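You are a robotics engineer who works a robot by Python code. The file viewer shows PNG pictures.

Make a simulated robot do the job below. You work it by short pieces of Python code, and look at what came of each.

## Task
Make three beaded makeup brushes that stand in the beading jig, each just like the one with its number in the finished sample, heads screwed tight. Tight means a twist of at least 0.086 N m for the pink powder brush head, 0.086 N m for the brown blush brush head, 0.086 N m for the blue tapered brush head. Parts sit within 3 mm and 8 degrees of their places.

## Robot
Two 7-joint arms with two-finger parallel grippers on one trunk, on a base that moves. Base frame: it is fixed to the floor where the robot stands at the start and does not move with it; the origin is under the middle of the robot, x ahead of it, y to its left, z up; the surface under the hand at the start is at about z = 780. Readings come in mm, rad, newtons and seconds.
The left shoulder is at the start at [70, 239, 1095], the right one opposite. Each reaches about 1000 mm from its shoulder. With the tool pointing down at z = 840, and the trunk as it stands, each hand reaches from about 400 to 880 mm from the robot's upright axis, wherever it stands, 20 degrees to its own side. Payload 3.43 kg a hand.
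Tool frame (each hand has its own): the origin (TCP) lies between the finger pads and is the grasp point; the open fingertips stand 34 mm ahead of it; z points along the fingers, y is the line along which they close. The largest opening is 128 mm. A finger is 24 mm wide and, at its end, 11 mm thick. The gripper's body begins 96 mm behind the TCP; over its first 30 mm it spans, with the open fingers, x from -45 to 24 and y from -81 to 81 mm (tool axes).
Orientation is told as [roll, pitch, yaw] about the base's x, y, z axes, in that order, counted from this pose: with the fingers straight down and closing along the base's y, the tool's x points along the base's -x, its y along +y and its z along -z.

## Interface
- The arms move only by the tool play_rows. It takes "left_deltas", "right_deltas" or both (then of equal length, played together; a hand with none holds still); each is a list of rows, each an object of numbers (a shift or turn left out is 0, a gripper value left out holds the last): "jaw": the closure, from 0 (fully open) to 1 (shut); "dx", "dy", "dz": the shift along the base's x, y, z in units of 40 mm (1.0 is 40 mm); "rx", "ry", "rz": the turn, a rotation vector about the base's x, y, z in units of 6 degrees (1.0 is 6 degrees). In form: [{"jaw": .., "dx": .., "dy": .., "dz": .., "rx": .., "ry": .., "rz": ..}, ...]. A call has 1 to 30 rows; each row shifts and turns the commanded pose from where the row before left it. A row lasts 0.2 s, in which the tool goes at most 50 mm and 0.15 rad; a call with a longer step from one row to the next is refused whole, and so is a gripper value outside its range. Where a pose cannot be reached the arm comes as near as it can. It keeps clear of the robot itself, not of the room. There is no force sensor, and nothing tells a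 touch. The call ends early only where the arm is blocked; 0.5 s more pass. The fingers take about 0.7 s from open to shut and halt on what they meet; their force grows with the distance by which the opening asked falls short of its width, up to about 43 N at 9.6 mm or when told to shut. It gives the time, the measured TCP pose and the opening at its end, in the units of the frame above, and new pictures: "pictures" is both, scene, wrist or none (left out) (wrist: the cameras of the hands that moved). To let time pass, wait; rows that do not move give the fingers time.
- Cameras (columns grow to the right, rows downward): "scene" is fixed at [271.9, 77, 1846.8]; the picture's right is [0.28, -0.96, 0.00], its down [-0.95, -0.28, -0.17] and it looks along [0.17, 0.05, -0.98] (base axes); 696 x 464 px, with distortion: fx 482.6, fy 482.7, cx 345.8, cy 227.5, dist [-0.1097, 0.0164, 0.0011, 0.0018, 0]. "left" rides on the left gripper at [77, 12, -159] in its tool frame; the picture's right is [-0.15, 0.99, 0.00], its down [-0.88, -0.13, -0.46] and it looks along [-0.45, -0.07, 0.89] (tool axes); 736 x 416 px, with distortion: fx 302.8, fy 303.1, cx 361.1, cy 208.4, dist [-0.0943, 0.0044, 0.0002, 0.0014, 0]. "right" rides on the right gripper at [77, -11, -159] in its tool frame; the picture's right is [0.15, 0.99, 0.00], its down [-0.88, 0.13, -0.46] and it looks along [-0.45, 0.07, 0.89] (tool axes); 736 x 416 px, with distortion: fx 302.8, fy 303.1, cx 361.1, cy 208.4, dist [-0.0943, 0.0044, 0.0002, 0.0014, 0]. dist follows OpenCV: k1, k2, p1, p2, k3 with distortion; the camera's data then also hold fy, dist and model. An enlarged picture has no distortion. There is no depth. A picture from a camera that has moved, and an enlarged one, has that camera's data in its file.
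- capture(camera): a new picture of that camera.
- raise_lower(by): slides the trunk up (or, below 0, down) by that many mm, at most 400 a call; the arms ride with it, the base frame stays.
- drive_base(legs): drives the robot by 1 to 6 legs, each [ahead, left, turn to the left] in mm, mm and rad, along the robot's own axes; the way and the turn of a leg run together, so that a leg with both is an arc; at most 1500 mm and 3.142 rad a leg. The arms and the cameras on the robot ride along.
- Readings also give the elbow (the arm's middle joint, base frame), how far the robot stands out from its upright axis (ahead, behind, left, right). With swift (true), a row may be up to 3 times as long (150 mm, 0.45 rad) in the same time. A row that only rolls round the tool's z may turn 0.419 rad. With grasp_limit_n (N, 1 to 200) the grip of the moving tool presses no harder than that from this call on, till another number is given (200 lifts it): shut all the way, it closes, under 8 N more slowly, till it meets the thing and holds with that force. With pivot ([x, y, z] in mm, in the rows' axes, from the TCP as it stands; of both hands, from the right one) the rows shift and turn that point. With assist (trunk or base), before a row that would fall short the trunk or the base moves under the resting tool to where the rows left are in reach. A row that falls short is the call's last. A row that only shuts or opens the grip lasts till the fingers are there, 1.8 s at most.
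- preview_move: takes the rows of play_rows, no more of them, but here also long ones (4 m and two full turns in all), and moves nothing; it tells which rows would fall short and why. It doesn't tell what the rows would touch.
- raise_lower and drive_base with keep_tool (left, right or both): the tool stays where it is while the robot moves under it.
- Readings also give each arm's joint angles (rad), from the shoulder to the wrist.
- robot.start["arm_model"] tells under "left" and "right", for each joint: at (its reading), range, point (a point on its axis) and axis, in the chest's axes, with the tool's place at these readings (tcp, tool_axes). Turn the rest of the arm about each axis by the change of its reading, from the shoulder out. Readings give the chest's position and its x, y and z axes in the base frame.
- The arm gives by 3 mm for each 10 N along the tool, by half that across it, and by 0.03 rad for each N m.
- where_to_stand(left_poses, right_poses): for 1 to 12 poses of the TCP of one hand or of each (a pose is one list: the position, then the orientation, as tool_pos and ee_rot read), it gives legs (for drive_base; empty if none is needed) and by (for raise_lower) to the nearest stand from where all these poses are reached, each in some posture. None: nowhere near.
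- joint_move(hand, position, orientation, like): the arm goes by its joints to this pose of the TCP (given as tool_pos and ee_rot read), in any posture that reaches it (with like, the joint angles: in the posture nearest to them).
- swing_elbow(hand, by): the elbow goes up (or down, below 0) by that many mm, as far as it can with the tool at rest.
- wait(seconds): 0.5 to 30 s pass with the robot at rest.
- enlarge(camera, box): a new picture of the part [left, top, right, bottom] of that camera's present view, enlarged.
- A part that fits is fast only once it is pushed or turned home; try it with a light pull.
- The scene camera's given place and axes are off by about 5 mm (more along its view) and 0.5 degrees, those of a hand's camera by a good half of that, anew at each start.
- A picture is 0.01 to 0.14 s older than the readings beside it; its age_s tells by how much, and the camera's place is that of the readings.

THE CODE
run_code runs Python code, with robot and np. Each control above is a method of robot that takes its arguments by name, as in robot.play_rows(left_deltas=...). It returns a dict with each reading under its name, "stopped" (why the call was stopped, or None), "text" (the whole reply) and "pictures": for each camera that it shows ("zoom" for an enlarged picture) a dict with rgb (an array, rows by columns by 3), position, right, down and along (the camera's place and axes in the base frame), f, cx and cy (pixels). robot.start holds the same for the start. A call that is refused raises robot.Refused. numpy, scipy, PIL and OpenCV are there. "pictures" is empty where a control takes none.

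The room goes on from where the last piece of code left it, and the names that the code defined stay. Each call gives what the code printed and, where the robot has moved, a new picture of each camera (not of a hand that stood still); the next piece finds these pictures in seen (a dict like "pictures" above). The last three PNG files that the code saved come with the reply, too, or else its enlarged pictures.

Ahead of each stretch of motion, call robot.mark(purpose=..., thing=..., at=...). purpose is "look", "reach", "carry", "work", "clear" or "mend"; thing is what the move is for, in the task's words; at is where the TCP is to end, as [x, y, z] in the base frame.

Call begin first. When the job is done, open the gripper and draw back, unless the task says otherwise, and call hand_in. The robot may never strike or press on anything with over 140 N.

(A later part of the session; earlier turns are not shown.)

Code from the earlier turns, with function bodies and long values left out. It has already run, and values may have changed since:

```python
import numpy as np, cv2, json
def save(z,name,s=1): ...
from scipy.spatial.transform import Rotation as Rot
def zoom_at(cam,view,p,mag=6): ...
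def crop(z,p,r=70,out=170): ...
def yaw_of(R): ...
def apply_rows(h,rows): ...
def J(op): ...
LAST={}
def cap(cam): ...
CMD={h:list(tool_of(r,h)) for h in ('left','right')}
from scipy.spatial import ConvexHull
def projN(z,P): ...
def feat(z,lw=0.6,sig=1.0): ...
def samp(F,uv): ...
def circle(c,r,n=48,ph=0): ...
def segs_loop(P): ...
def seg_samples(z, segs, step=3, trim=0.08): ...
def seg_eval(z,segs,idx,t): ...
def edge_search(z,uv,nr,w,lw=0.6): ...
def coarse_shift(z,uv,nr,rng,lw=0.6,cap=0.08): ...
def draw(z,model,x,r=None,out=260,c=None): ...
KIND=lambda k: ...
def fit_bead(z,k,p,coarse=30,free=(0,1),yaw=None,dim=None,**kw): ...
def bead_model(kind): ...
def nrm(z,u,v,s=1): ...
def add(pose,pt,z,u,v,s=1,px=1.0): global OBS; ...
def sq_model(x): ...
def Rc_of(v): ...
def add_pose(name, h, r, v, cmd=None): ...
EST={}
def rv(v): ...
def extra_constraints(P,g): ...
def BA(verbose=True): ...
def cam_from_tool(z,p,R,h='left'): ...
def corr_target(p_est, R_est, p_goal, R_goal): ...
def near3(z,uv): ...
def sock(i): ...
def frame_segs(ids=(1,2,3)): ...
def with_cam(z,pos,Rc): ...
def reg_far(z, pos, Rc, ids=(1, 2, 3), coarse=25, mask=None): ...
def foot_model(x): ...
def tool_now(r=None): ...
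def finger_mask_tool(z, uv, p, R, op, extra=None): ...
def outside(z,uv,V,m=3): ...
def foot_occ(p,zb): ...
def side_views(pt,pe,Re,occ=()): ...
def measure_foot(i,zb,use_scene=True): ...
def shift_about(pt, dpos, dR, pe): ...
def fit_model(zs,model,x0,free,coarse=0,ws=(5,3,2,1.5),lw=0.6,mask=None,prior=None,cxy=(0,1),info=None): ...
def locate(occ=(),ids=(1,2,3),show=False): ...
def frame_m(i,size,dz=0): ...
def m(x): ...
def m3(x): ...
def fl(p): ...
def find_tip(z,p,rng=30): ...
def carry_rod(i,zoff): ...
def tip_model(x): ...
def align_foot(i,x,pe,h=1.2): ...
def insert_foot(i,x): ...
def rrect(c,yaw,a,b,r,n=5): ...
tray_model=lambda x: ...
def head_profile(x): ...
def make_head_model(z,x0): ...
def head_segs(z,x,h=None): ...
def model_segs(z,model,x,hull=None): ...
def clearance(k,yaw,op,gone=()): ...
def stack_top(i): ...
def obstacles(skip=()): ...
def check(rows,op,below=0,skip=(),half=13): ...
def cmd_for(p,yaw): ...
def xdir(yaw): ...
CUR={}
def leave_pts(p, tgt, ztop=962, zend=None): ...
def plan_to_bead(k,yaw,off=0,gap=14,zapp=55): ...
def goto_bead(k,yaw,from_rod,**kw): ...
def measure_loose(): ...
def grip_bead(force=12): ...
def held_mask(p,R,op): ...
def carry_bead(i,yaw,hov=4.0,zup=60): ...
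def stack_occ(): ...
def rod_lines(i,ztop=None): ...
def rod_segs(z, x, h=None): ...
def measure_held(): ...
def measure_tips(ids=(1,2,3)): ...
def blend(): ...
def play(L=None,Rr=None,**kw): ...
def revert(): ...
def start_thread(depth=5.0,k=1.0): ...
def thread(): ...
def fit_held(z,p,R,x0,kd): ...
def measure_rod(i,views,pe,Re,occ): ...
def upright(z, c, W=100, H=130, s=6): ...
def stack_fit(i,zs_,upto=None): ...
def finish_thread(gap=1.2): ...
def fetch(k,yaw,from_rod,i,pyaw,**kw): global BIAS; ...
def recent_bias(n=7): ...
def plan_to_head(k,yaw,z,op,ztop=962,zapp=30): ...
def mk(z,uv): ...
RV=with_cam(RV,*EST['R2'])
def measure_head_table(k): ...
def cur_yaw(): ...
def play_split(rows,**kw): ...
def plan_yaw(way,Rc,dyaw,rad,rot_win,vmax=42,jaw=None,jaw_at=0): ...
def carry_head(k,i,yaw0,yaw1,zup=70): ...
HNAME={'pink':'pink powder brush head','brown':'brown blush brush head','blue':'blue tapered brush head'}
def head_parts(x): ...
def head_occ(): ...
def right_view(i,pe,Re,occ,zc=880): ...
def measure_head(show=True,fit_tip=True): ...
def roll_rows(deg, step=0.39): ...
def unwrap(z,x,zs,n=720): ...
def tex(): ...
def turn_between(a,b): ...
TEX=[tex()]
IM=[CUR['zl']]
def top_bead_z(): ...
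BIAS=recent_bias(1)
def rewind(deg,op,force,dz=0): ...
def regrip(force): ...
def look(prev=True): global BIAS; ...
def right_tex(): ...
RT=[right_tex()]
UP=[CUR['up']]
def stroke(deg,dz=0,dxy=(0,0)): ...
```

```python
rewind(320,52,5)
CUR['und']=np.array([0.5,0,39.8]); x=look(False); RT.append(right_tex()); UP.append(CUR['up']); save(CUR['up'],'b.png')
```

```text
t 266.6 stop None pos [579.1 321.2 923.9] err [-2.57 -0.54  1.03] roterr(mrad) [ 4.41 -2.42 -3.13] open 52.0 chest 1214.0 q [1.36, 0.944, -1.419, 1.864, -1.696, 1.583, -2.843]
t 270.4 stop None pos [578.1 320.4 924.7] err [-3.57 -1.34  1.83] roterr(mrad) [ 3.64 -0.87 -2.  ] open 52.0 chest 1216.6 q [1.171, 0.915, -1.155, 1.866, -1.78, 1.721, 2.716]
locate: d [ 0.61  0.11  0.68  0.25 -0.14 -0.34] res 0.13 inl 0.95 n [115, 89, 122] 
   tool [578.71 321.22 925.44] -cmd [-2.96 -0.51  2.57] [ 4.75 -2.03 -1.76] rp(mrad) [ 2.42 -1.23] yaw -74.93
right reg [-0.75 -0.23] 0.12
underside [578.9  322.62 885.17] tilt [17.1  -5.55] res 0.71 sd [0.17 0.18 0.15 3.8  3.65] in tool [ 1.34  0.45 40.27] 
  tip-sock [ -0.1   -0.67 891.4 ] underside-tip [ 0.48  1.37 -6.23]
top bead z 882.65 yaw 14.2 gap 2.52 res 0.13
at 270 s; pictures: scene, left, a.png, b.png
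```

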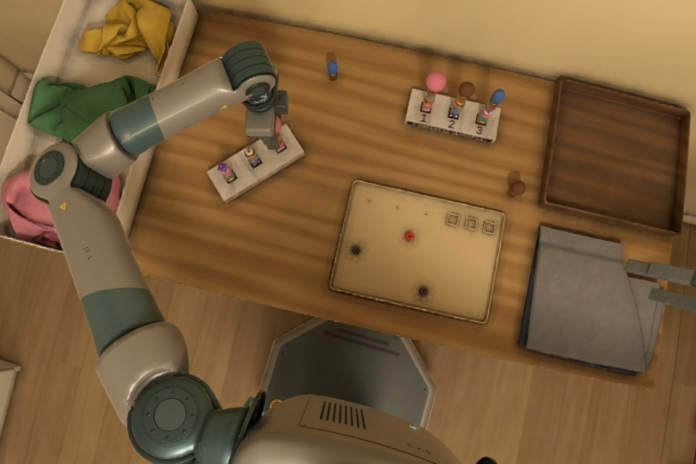

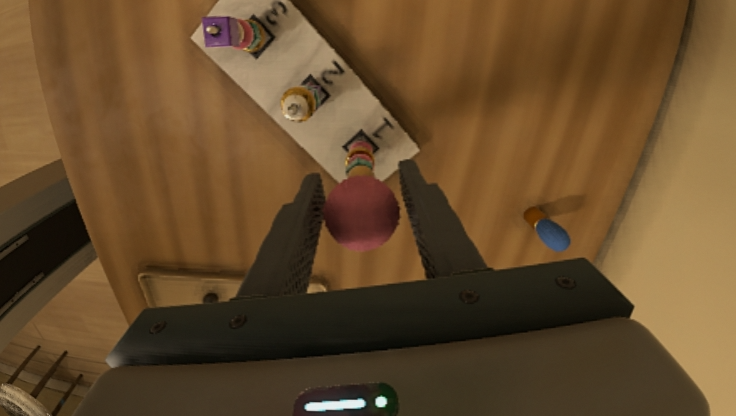

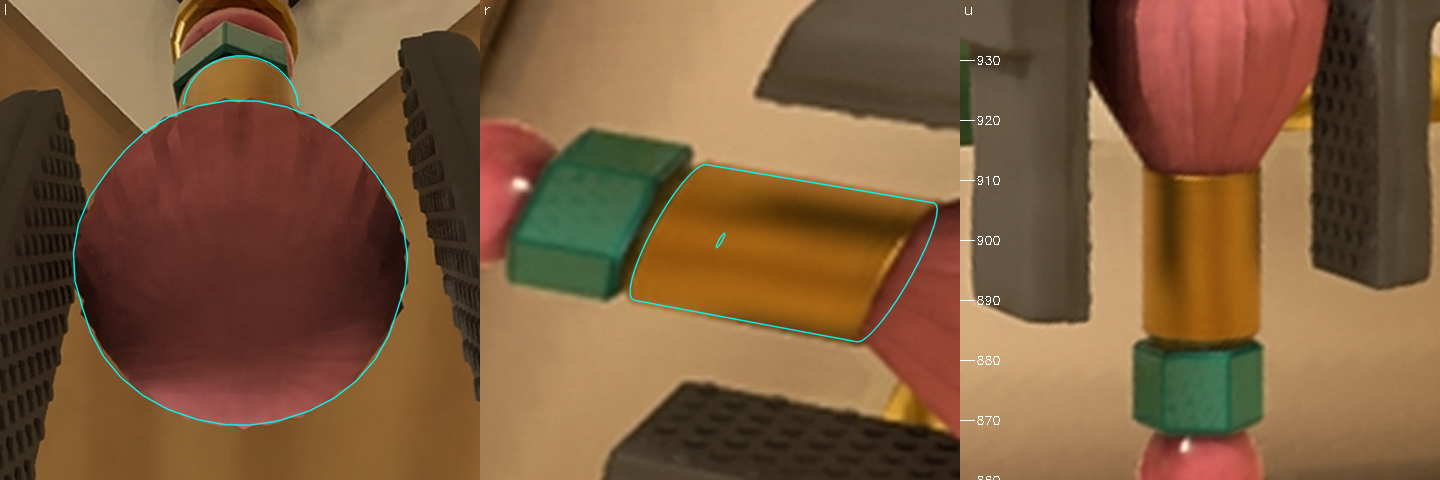

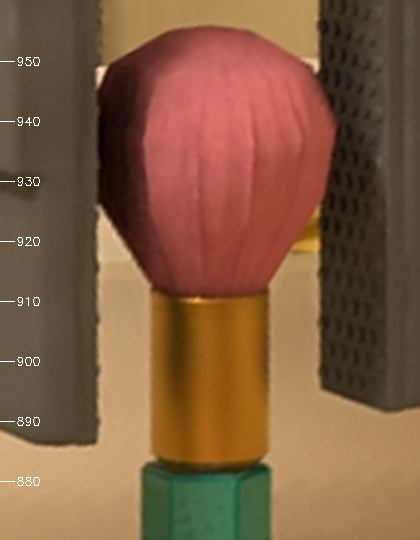

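```python
regrip(5); look(False); RT.append(right_tex()); UP.append(CUR['up'])
stroke(180,-0.8)
```

```text
t 271.6 stop None pos [577.9 320.9 924.3] err [-3.77 -0.84  1.43] roterr(mrad) [-1.    0.98 -3.01] open 40.8 chest 1216.6 q [1.168, 0.916, -1.154, 1.862, -1.775, 1.717, 2.712]
locate: d [ 0.56  0.09  0.64  0.26 -0.08  0.52] res 0.12 inl 0.96 n [117, 90, 123] 
   tool [578.46 321.56 925.  ] -cmd [-3.21 -0.17  2.13] [ 0.31  0.78 -2.18] rp(mrad) [-1.46 -4.78] yaw -74.95
right reg [-0.71 -0.16] 0.14
underside [578.74 322.8  885.15] tilt [13.6  -8.03] res 0.63 sd [0.17 0.18 0.16 3.92 4.15] in tool [ 1.31  0.65 39.84] 
  tip-sock [ -0.1   -0.67 891.4 ] underside-tip [ 0.32  1.55 -6.25]
top bead z 882.77 yaw 13.6 gap 2.38 res 0.25
t 274.4 stop None pos [578.2 320.2 923.2] err [-3.47 -1.54  1.13] roterr(mrad) [ 1.04  8.78 -3.63] open 40.8 chest 1215.7 q [1.288, 0.934, -1.323, 1.857, -1.719, 1.635, -0.412]
locate: d [ 0.01  0.04  0.02  0.02 -0.01  0.04] res 0.06 inl 1.0 n [114, 0, 0] 
   tool [578.34 320.77 923.91] -cmd [-3.33 -0.96  1.84] [ 1.21  8.96 -2.62] rp(mrad) [9.12 1.78] yaw 105.02
right reg [-0.74 -0.18] 0.14
underside [578.72 320.07 884.59] tilt [-2.19 -1.75] res 0.95 sd [0.19 0.18 0.18 3.84 4.48] in tool [ 0.71 -0.54 39.32] 
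  tip-sock [ -0.1   -0.67 891.4 ] underside-tip [ 0.3  -1.18 -6.81]
top bead z 882.59 yaw 12.2 gap 2.0 res 0.16
turned [(180.5, 0.42), (0.0, 0.35), (349.0, 0.18)]
right cam turn [(238.0, 0.77), (4.0, 0.55), (256.0, 0.48)]
at 274 s; pictures: scene, left, a.png, b.png
```

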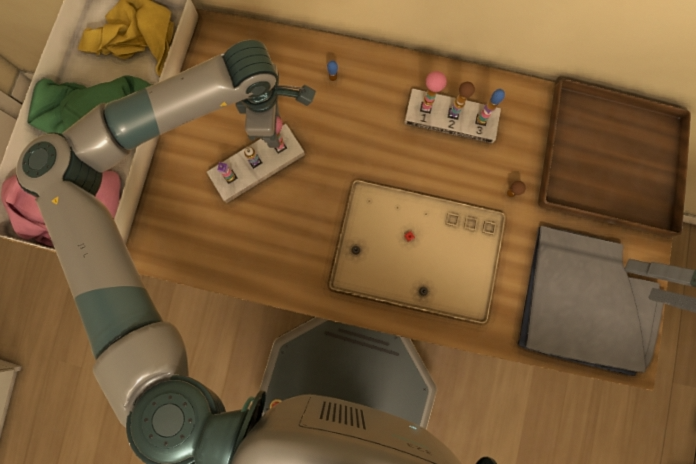

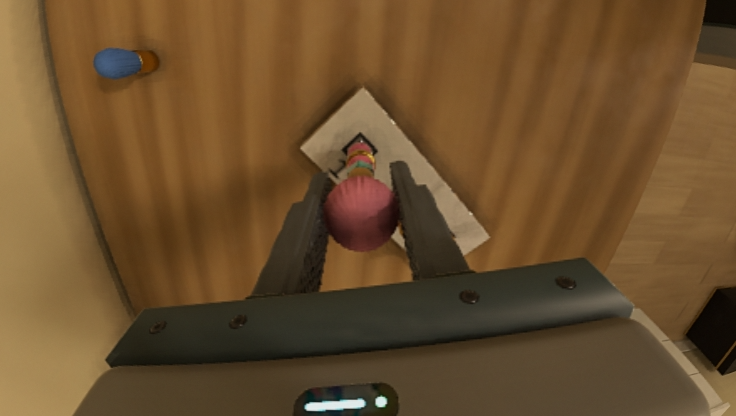

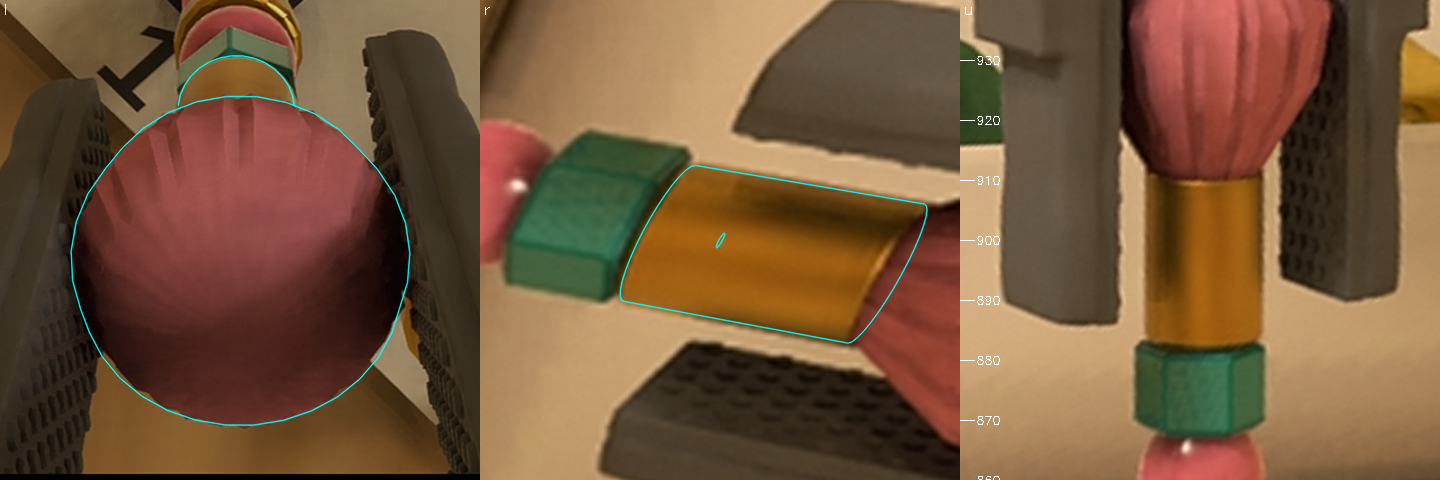

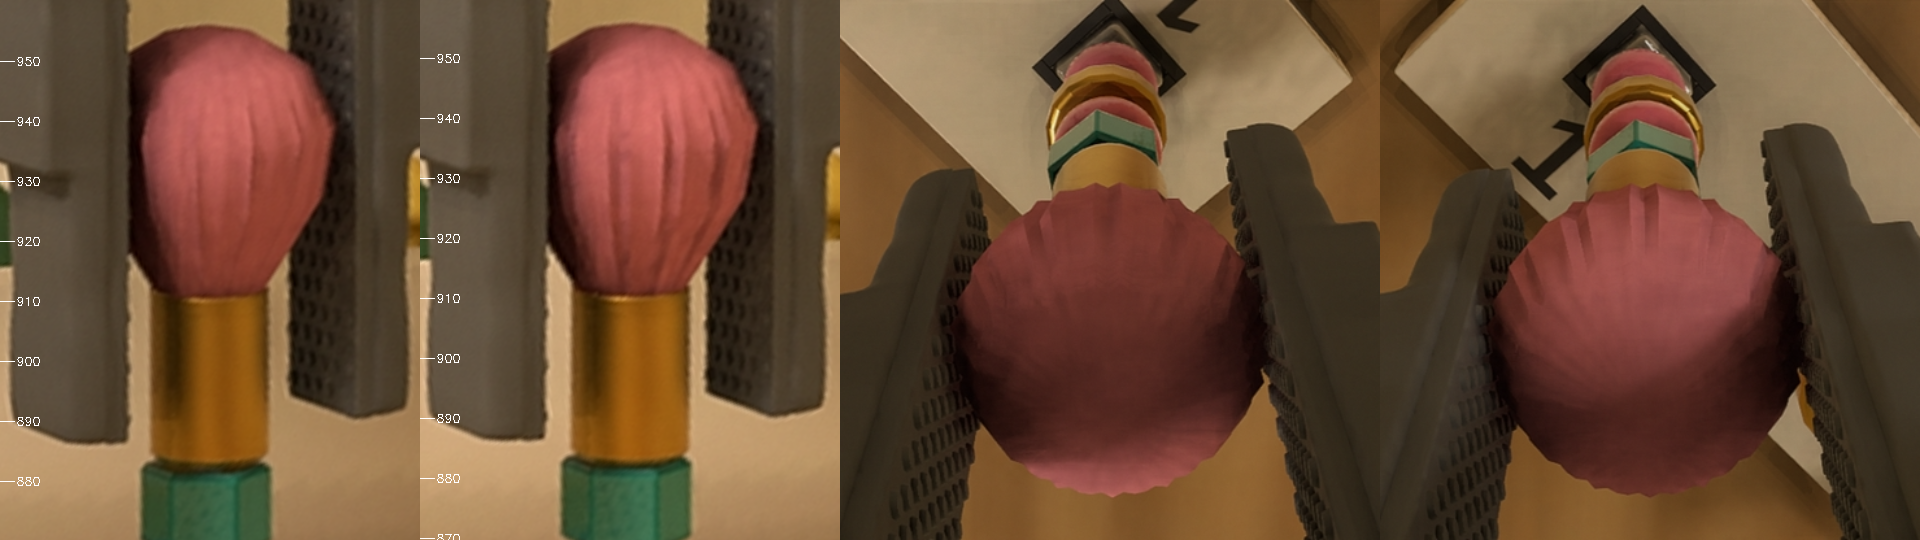

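```python
def outline():
    # bumps of the crown's outline against the angle about its centre, in the hand camera
    z,x=CUR['zl'],CUR['x']; B=head_parts(x)[1]; P=projN(z,B); Hh=P[ConvexHull(P).vertices]; c=(Hh.min(0)+Hh.max(0))/2
    a=np.arange(720)*np.pi/360; ah=np.arctan2(*(Hh-c)[:,::-1].T); r0=np.interp(a,ah,np.linalg.norm(Hh-c,axis=1),period=2*np.pi)
    nr=np.c_[np.cos(a),np.sin(a)]; e,g=edge_search(z,c+nr*r0[:,None],nr,6,0.2)
    from scipy.ndimage import gaussian_filter1d as g1
    d=np.linalg.norm(e-c,axis=1)-r0; return g1(d,1,mode='wrap')-g1(d,14,mode='wrap')
def slip_est(a,b):
    w=np.abs(np.sin(np.arange(720)*np.pi/360))>0.45
    c=np.array([np.corrcoef(a[w],np.roll(b,-s)[w])[0,1] for s in range(-120,121)])
    pk=[j for j in np.argsort(-c) if 0<j<240 and c[j]>=c[j-1] and c[j]>=c[j+1]][:3]
    return [((int(j)-120)/2,round(float(c[j]),2)) for j in pk]
OL=[outline()]
def stroke(deg,dz=0,dxy=(0,0)):
    rows=([dict(dx=dxy[0]/40,dy=dxy[1]/40,dz=dz/40)] if (dz or any(dxy)) else [])+roll_rows(deg)
    r=play(rows); look(False); RT.append(right_tex()); UP.append(CUR['up']); OL.append(outline()); print('outline shift in the hand',slip_est(OL[-2],OL[-1]))
    save(np.hstack(UP[-2:]+[cv2.resize(z_['rgb'][:,160:576],(540,540)) for z_ in IM[-2:]]),'b.png')
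stroke(140,-0.3)
```

```text
t 276.7 stop None pos [578.2 320.1 922.7] err [-3.47 -1.64  0.93] roterr(mrad) [ 6.38 -1.36 -6.13] open 40.8 chest 1215.5 q [1.346, 0.942, -1.405, 1.866, -1.705, 1.59, -2.847]
locate: d [ 0.58 -0.5   0.88 -0.24 -0.28  0.26] res 0.22 inl 0.99 n [87, 43] 
   tool [578.43 320.67 923.62] -cmd [-3.24 -1.06  1.85] [ 6.73 -0.67 -5.53] rp(mrad) [ 1.9  -0.23] yaw -35.15
right reg [-0.79 -0.09] 0.15
underside [577.6  321.83 883.83] tilt [17.92  9.14] res 0.89 sd [0.19 0.22 0.39 4.49 4.25] in tool [ 1.36  0.39 39.79] 
  tip-sock [ -0.1   -0.67 891.4 ] underside-tip [-0.82  0.58 -7.57]
top bead z 882.48 yaw 13.6 gap 1.35 res 0.13
outline shift in the hand [(0.5, 0.87), (21.5, 0.42), (11.0, 0.38)]
at 277 s; pictures: scene, left, a.png, b.png
```

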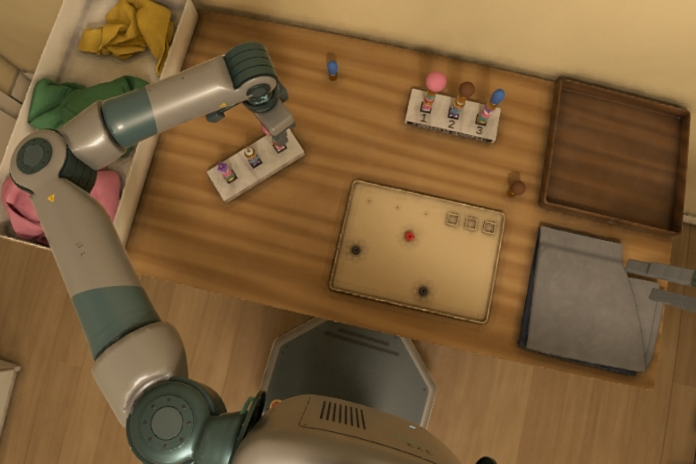

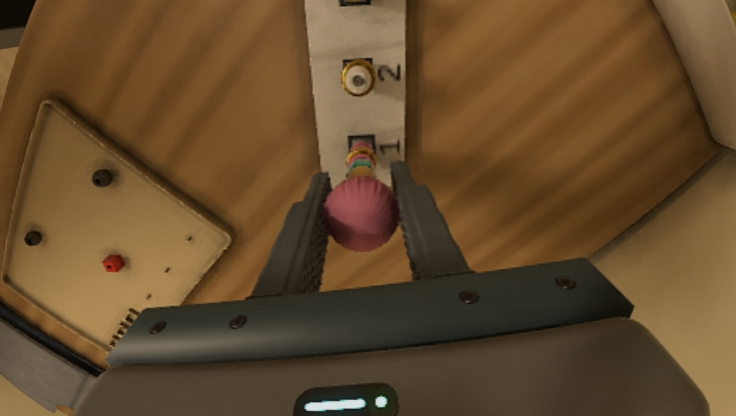

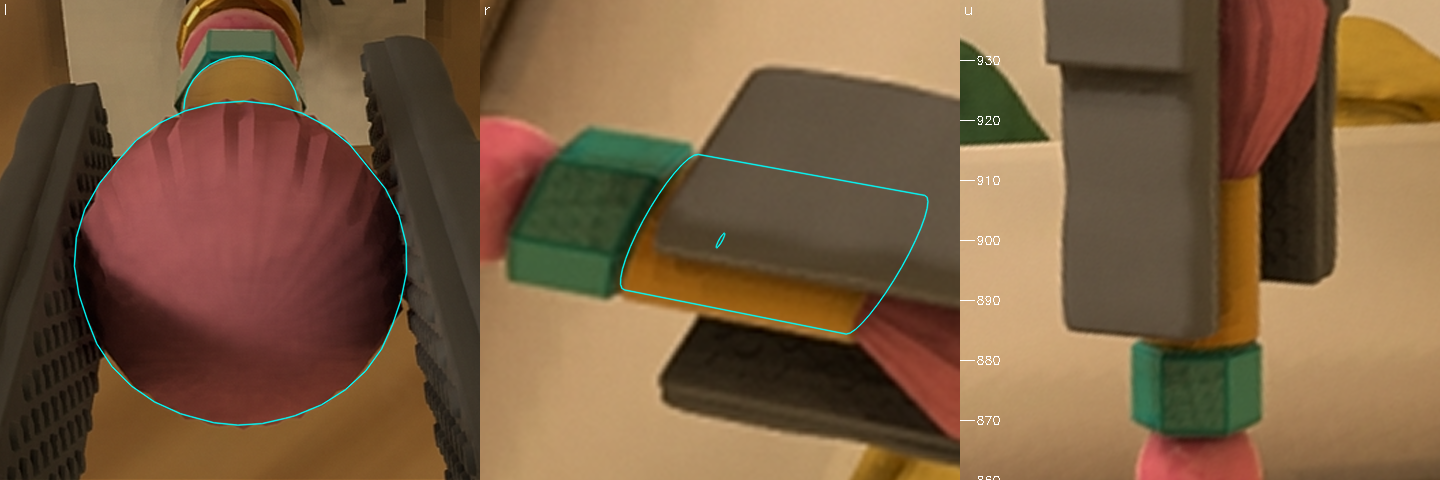

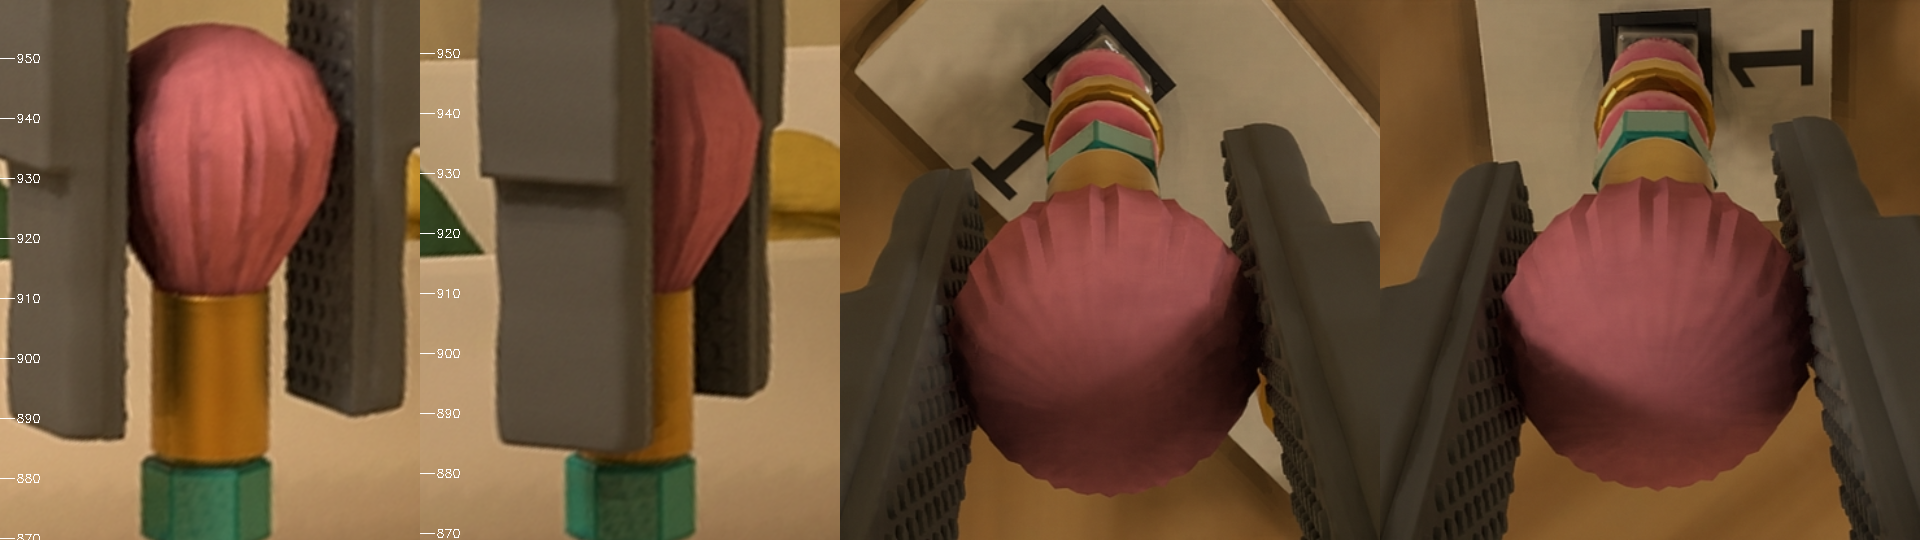

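```python
def new_stroke(back,op,force):
    rewind(back,op,force); regrip(force); CUR['und']=np.array([0.7,0,CUR['und'][2]]); look(False); RT.append(right_tex()); UP.append(CUR['up']); OL.append(outline())
new_stroke(320,52,5)
stroke(150,-0.5)
```

```text
t 277.3 stop None pos [577.9 320.  923.1] err [-3.77 -1.74  1.33] roterr(mrad) [ 7.52  0.28 -6.14] open 51.5 chest 1215.5 q [1.347, 0.942, -1.405, 1.866, -1.703, 1.592, -2.847]
t 281.1 stop None pos [577.8 320.1 923.5] err [-3.87 -1.64  1.73] roterr(mrad) [ 0.93  1.5  -6.01] open 51.5 chest 1212.3 q [1.185, 0.916, -1.169, 1.868, -1.768, 1.716, 2.719]
t 282.6 stop None pos [578.1 320.3 923.1] err [-3.57 -1.44  1.33] roterr(mrad) [ 6.01  1.84 -3.01] open 41.1 chest 1212.2 q [1.187, 0.915, -1.171, 1.864, -1.768, 1.719, 2.719]
locate: d [ 0.26 -0.05  0.6   0.14  0.04  0.26] res 0.1 inl 0.97 n [115, 88, 122] 
   tool [578.41 320.77 924.44] -cmd [-3.26 -0.97  2.67] [ 5.84  1.83 -2.15] rp(mrad) [-1.03  0.83] yaw -74.95
right reg [-0.73 -0.18] 0.13
underside [578.58 322.29 884.36] tilt [17.03 -7.09] res 0.7 sd [0.17 0.22 0.16 4.53 4.24] in tool [ 1.39  0.6  40.08] 
  tip-sock [ -0.1   -0.67 891.4 ] underside-tip [ 0.16  1.04 -7.04]
top bead z 882.69 yaw 12.8 gap 1.66 res 0.18
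t 285.0 stop None pos [578.2 320.3 922.7] err [-3.47 -1.44  1.43] roterr(mrad) [1.77 1.32 2.8 ] open 41.1 chest 1212.6 q [1.283, 0.937, -1.311, 1.862, -1.724, 1.639, 0.117]
locate: d [-0.42 -0.13  0.12 -0.07  0.22  0.1 ] res 0.16 inl 0.85 n [87, 0, 18] 
   tool [578.25 320.75 923.26] -cmd [-3.42 -0.99  1.99] [0.7  1.62 2.42] rp(mrad) [3.97 2.55] yaw 135.31
right reg [-0.72 -0.01] 0.18
underside [578.99 320.33 883.22] tilt [-0.41 -5.  ] res 0.85 sd [0.23 0.21 0.27 4.22 4.9 ] in tool [ 0.72 -0.38 40.04] 
  tip-sock [ -0.1   -0.67 891.4 ] underside-tip [ 0.57 -0.92 -8.18]
top bead z 882.1 yaw 13.0 gap 1.12 res 0.14
outline shift in the hand [(-0.5, 0.91), (-22.0, 0.46), (-11.5, 0.43)]
at 285 s; pictures: scene, left, a.png, b.png
```

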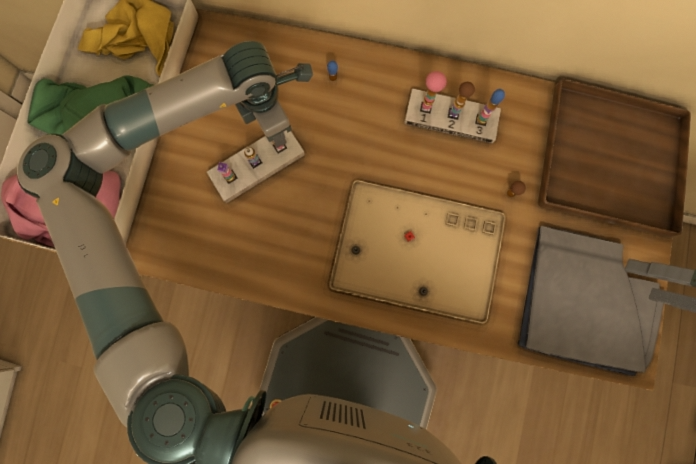

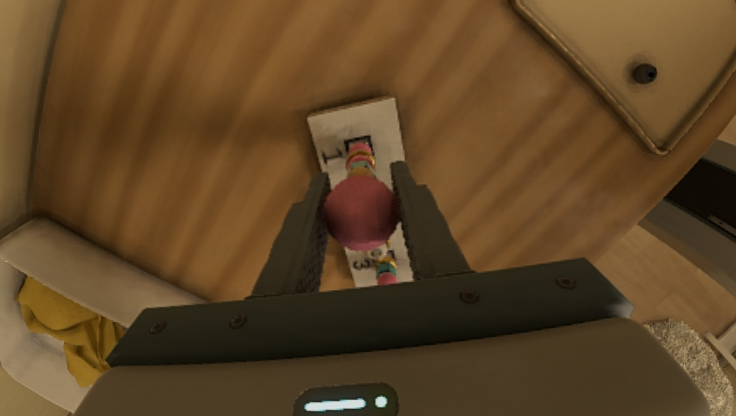

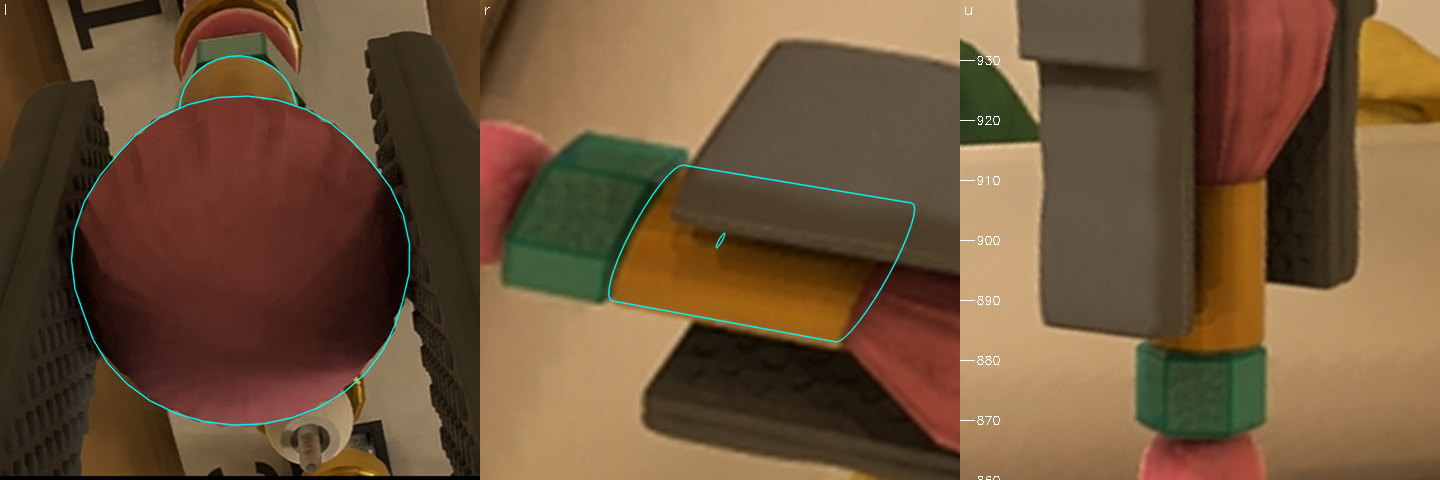

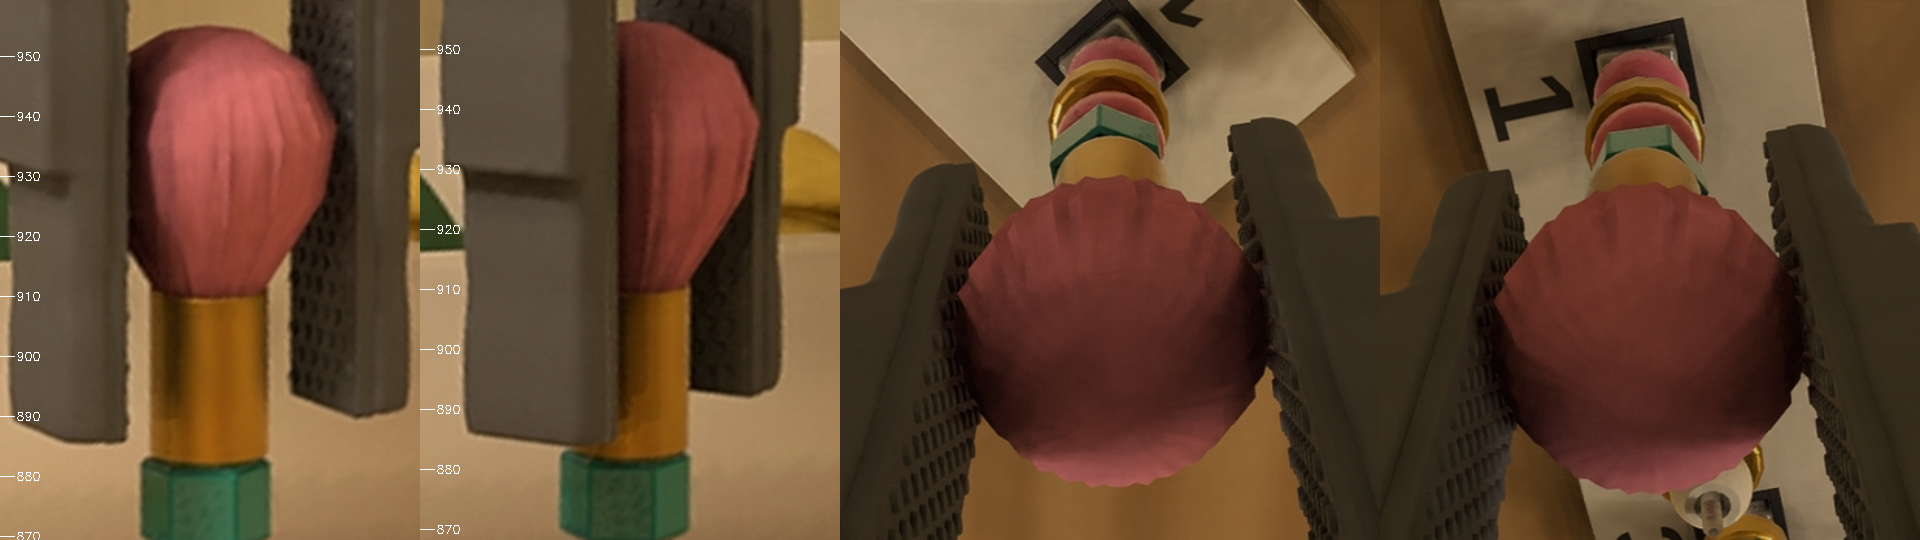

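```python
stroke(60)
```

```text
t 286.5 stop None pos [579.2 322.3 922.6] err [-2.47  0.56  1.33] roterr(mrad) [ 1.19  0.68 -4.  ] open 41.2 chest 1212.6 q [1.302, 0.941, -1.339, 1.864, -1.717, 1.623, -0.932]
locate: d [-0.31 -0.5   0.14 -0.21  0.21  0.73] res 0.14 inl 0.96 n [112, 193, 155] 
   tool [578.54 320.98 923.38] -cmd [-3.13 -0.76  2.11] [ 0.63  0.37 -3.2 ] rp(mrad) [-1.44  4.45] yaw 74.99
right reg [-0.69 -0.15] 0.13
underside [578.83 321.46 883.9 ] tilt [-13.46   0.64] res 0.62 sd [0.19 0.21 0.17 4.41 4.43] in tool [-0.72 -0.1  39.47] 
  tip-sock [ -0.1   -0.67 891.4 ] underside-tip [ 0.41  0.21 -7.5 ]
top bead z 882.56 yaw 13.5 gap 1.34 res 0.14
outline shift in the hand [(-7.0, 0.61), (4.5, 0.5), (14.5, 0.4)]
at 287 s; pictures: scene, left, a.png, b.png
```

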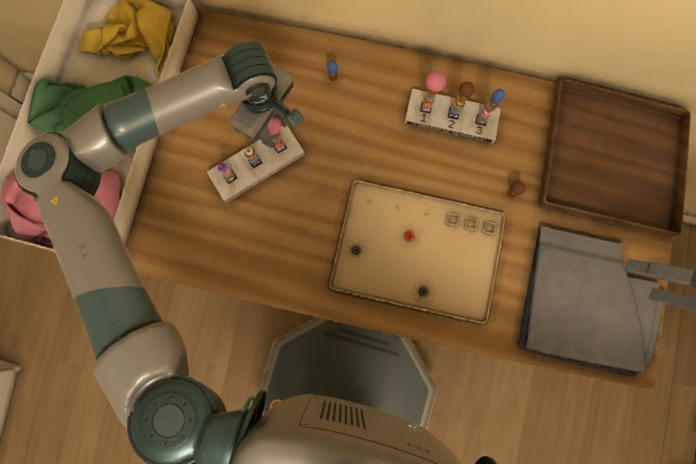

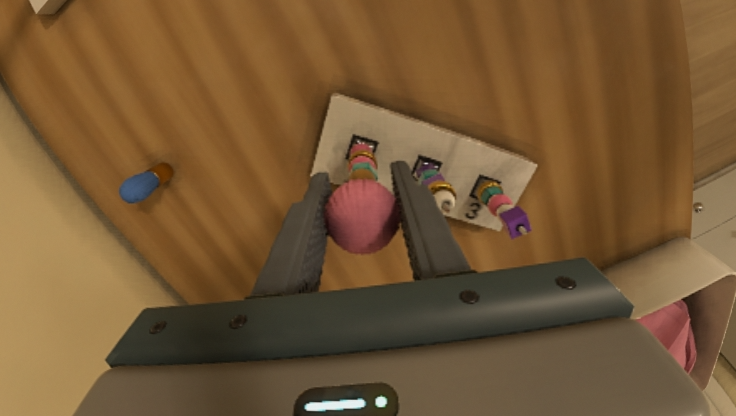

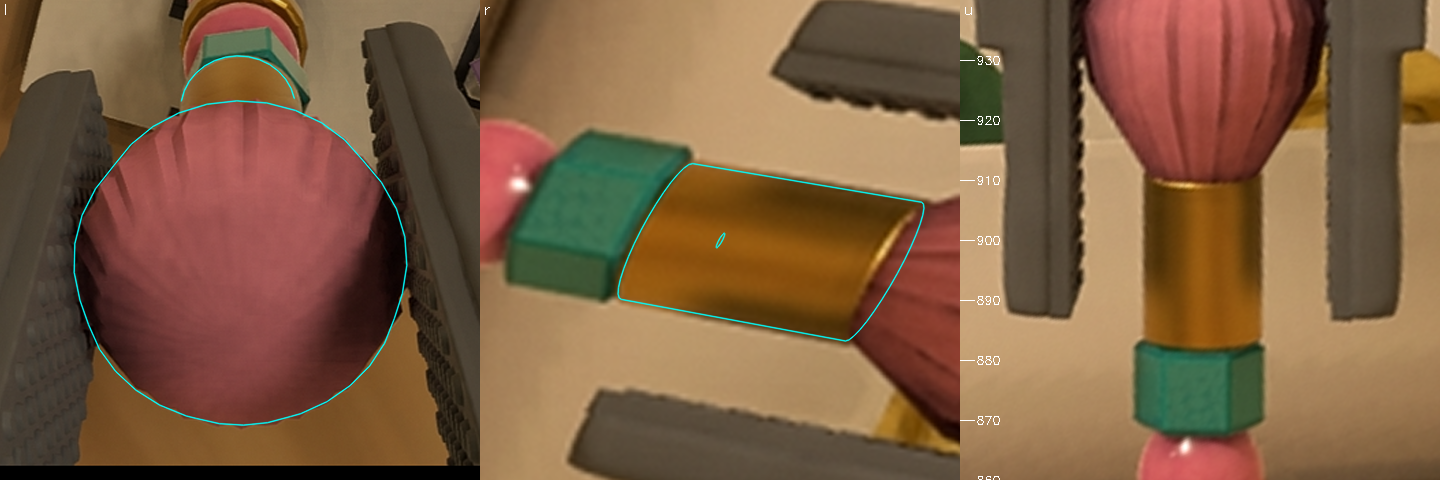

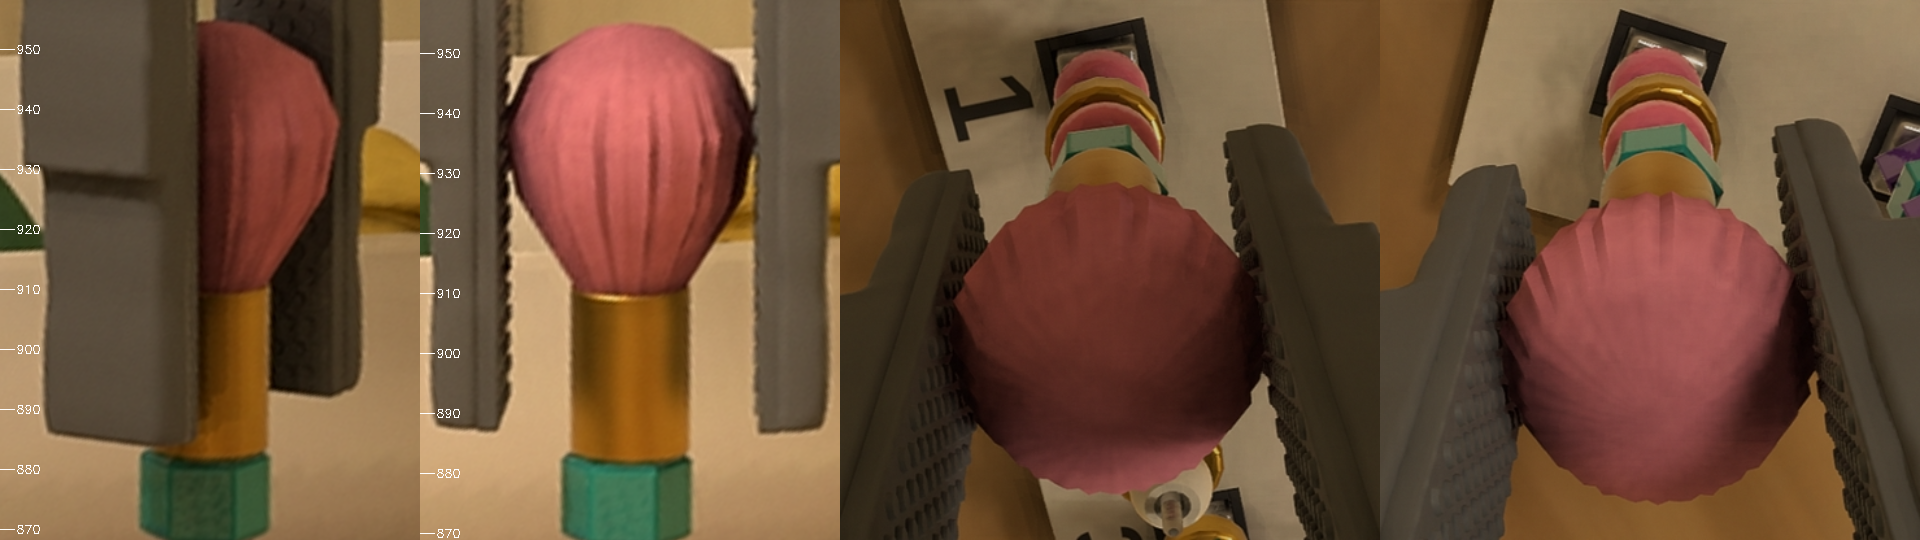

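```python
z0=CUR['pe'][2]; c0=CMD['left'][0][2]
robot.mark(purpose="work",thing="press brush 1 home in the jig",at=[578,321,920])
r=play([dict(dz=-3/40),dict(dz=-3/40)])
CUR['und'][2]-=2.5; look(False); RT.append(right_tex()); UP.append(CUR['up']); OL.append(outline())
print('tool dropped',z0-CUR['pe'][2],'of',c0-CMD['left'][0][2],'now true-cmd',CUR['pe'][2]-CMD['left'][0][2])
```

```text
t 287.4 stop None pos [577.7 319.9 921.1] err [-3.97 -1.84  5.83] roterr(mrad) [ 2.08 -3.71 -5.98] open 41.6 chest 1212.7 q [1.297, 0.939, -1.339, 1.862, -1.724, 1.616, -0.935]
locate: d [ 0.45 -0.45 -0.32 -0.36 -0.4   0.3 ] res 0.11 inl 1.0 n [108, 189, 155] 
   tool [578.85 320.41 920.95] -cmd [-2.82 -1.33  5.68] [ 0.99 -3.32 -5.6 ] rp(mrad) [-4.91  3.16] yaw 74.85
right reg [-0.69 -0.22] 0.13
underside [579.   321.09 883.83] tilt [-10.28   2.83] res 0.62 sd [0.19 0.21 0.16 4.4  4.44] in tool [-0.82  0.22 37.12] 
  tip-sock [ -0.1   -0.67 891.4 ] underside-tip [ 0.58 -0.15 -7.57]
top bead z 882.46 yaw 13.0 gap 1.37 res 0.18
tool dropped 2.425250791057806 of 6.0 now true-cmd 5.6825228601315985
at 287 s; pictures: scene, a.png
```

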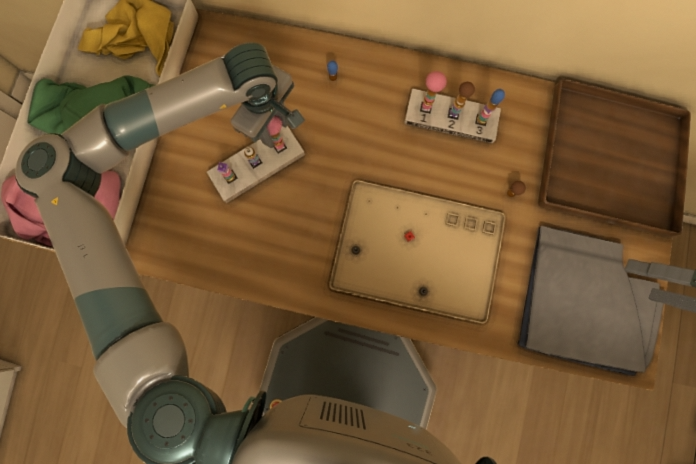

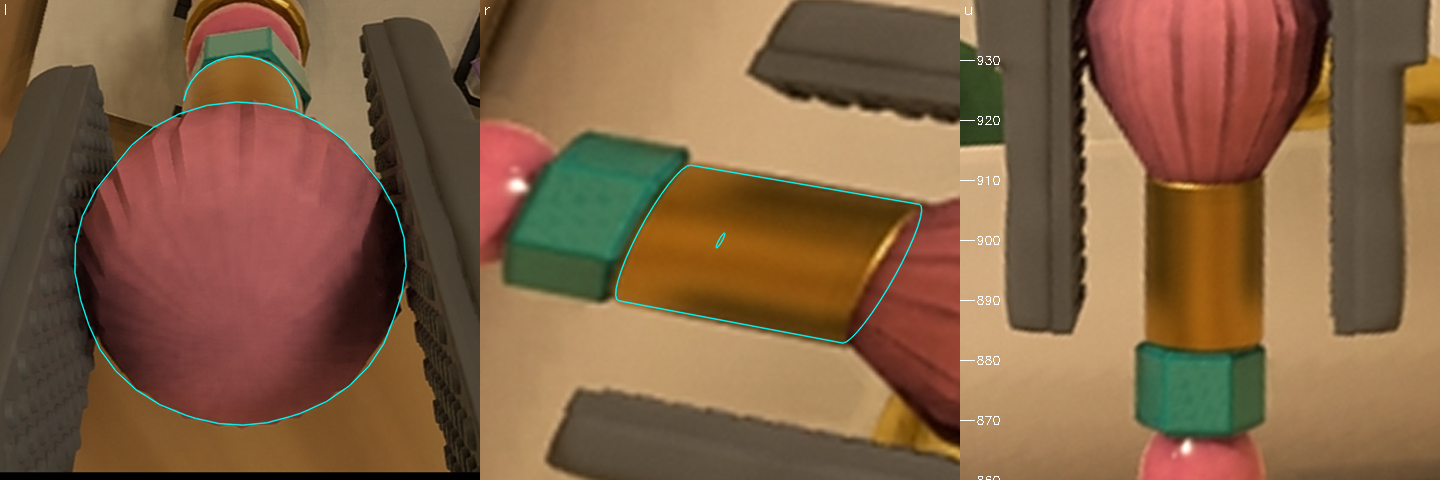

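```python
robot.mark(purpose="work",thing="screw the pink powder brush head tight",at=[578,321,922])
CUR['und'][2]-=0.5
stroke(30,2.5); print('right cam turn',turn_between(RT[-2],RT[-1]))
```

```text
t 288.9 stop None pos [578.3 321.6 919.6] err [-3.37 -0.14  1.83] roterr(mrad) [5.29 4.87 0.59] open 40.7 chest 1214.7 q [1.312, 0.937, -1.37, 1.855, -1.717, 1.604, -1.452]
locate: d [ 0.29 -0.52  0.35 -0.18 -0.02  0.14] res 0.25 inl 0.97 n [154, 207, 135] 
   tool [578.88 320.58 919.42] -cmd [-2.79 -1.16  1.65] [5.48 5.14 1.08] rp(mrad) [3.33 3.06] yaw 45.23
right reg [-0.69 -0.24] 0.13
underside [578.89 321.66 883.99] tilt [-5.57 28.05] res 0.69 sd [0.16 0.17 0.17 3.95 3.56] in tool [-0.89  0.64 35.43] 
  tip-sock [ -0.1   -0.67 891.4 ] underside-tip [ 0.48  0.41 -7.41]
top bead z 882.83 yaw -2.3 gap 1.16 res 0.4
outline shift in the hand [(4.5, 0.77), (-6.5, 0.58), (-17.0, 0.52)]
right cam turn [(239.5, 1.0), (242.5, 0.98), (9.0, 0.7)]
at 289 s; pictures: scene, left, a.png, b.png
```

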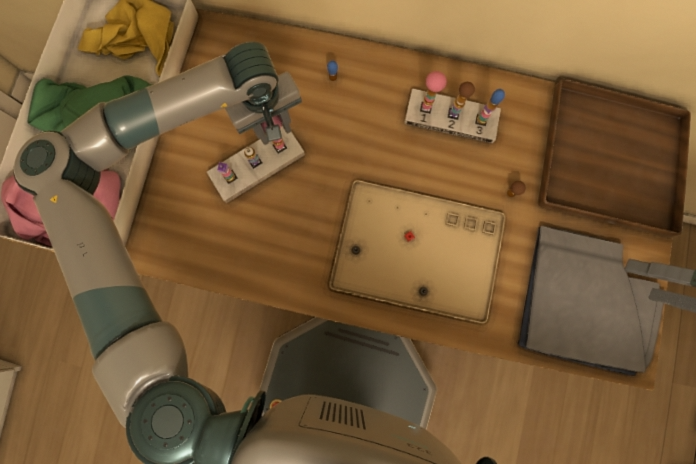

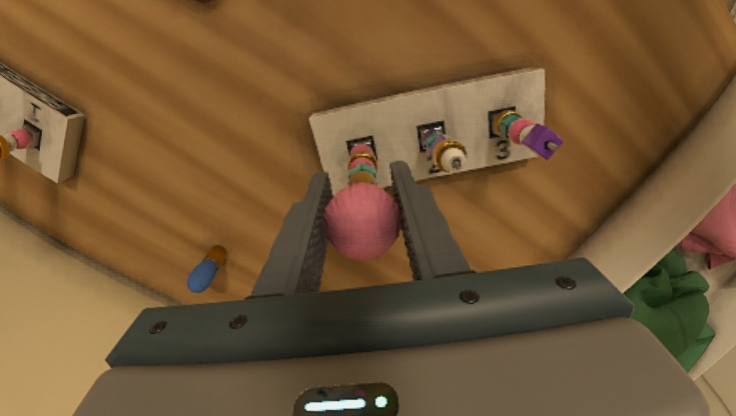

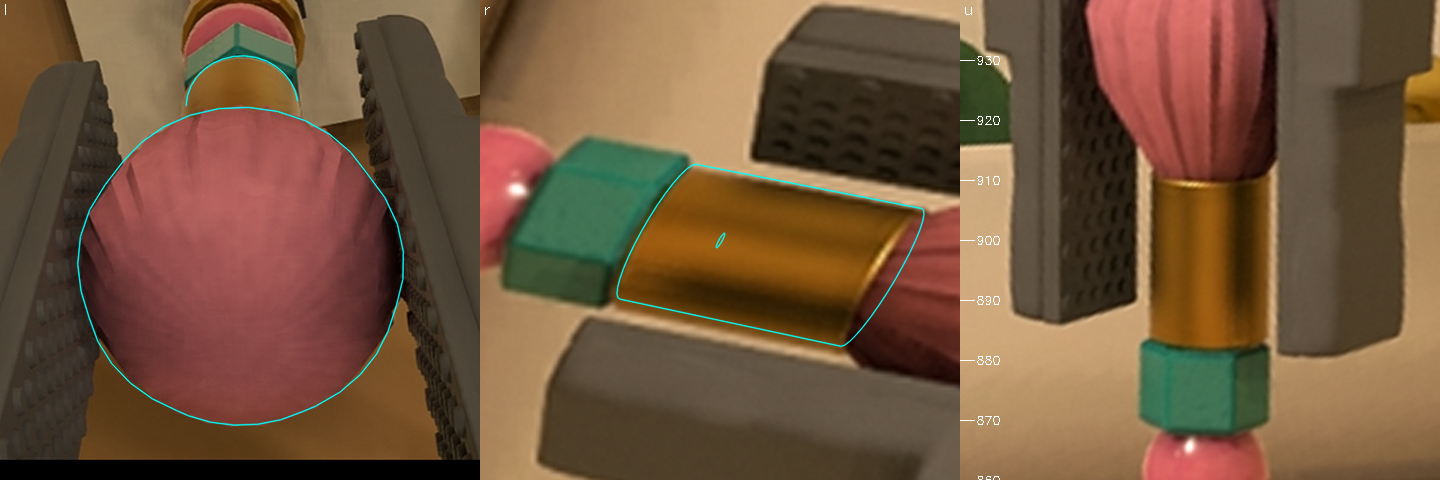

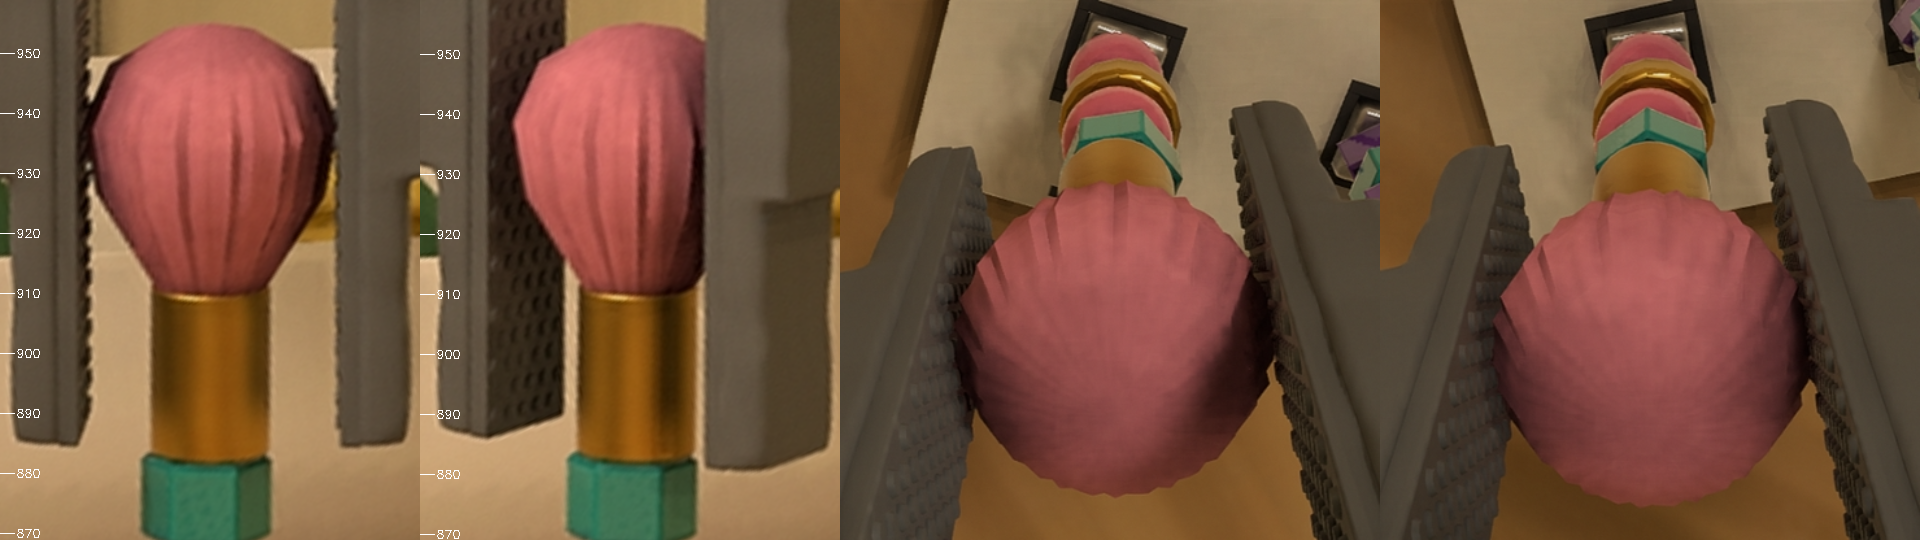

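```python
def release_measure(op):
    Ra=CUR['Re']; q7=LAST['r']['left_joint angles']; ta=RT[-1]; za=CUR['zl']
    robot.mark(purpose="clear",thing=HNAME[CUR['k']],at=fl([*CUR['pe'][:2],1005]))
    r=play([dict(jaw=J(op))]); look(False); RT.append(right_tex()); UP.append(CUR['up'])
    d=1000*Rot.from_matrix(CUR['Re']@Ra.T).as_rotvec(); print('spring-back mrad',d,'-> N m',-d[2]/30,'joints',np.array(r['left_joint angles'])-q7)
    save(np.hstack(UP[-2:]),'b.png')
release_measure(54)
```

```text
t 289.5 stop None pos [578.  321.6 920. ] err [-3.67 -0.14  2.23] roterr(mrad) [ 3.9   3.43 -6.41] open 53.9 chest 1214.7 q [1.312, 0.939, -1.37, 1.859, -1.716, 1.604, -1.459]
locate: d [-0.05 -0.34  0.29 -0.11  0.11  0.33] res 0.23 inl 0.99 n [154, 206, 135] 
   tool [578.55 320.69 919.96] -cmd [-3.12 -1.05  2.19] [ 3.48  5.09 -6.3 ] rp(mrad) [1.88 4.47] yaw 44.81
right reg [-0.69 -0.09] 0.1
underside [578.53 321.24 884.11] tilt [1.78 8.09] res 1.41 sd [0.2  0.21 0.16 4.71 4.91] in tool [-0.53  0.34 35.85] 
  tip-sock [ -0.1   -0.67 891.4 ] underside-tip [ 0.11 -0.01 -7.29]
top bead z 882.64 yaw 13.1 gap 1.47 res 0.12
spring-back mrad [-2.02 -0.03 -7.38] -> N m 0.2459731224339136 joints [ 0.    0.    0.    0.    0.    0.   -0.01]
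at 290 s; pictures: scene, left, a.png, b.png
```

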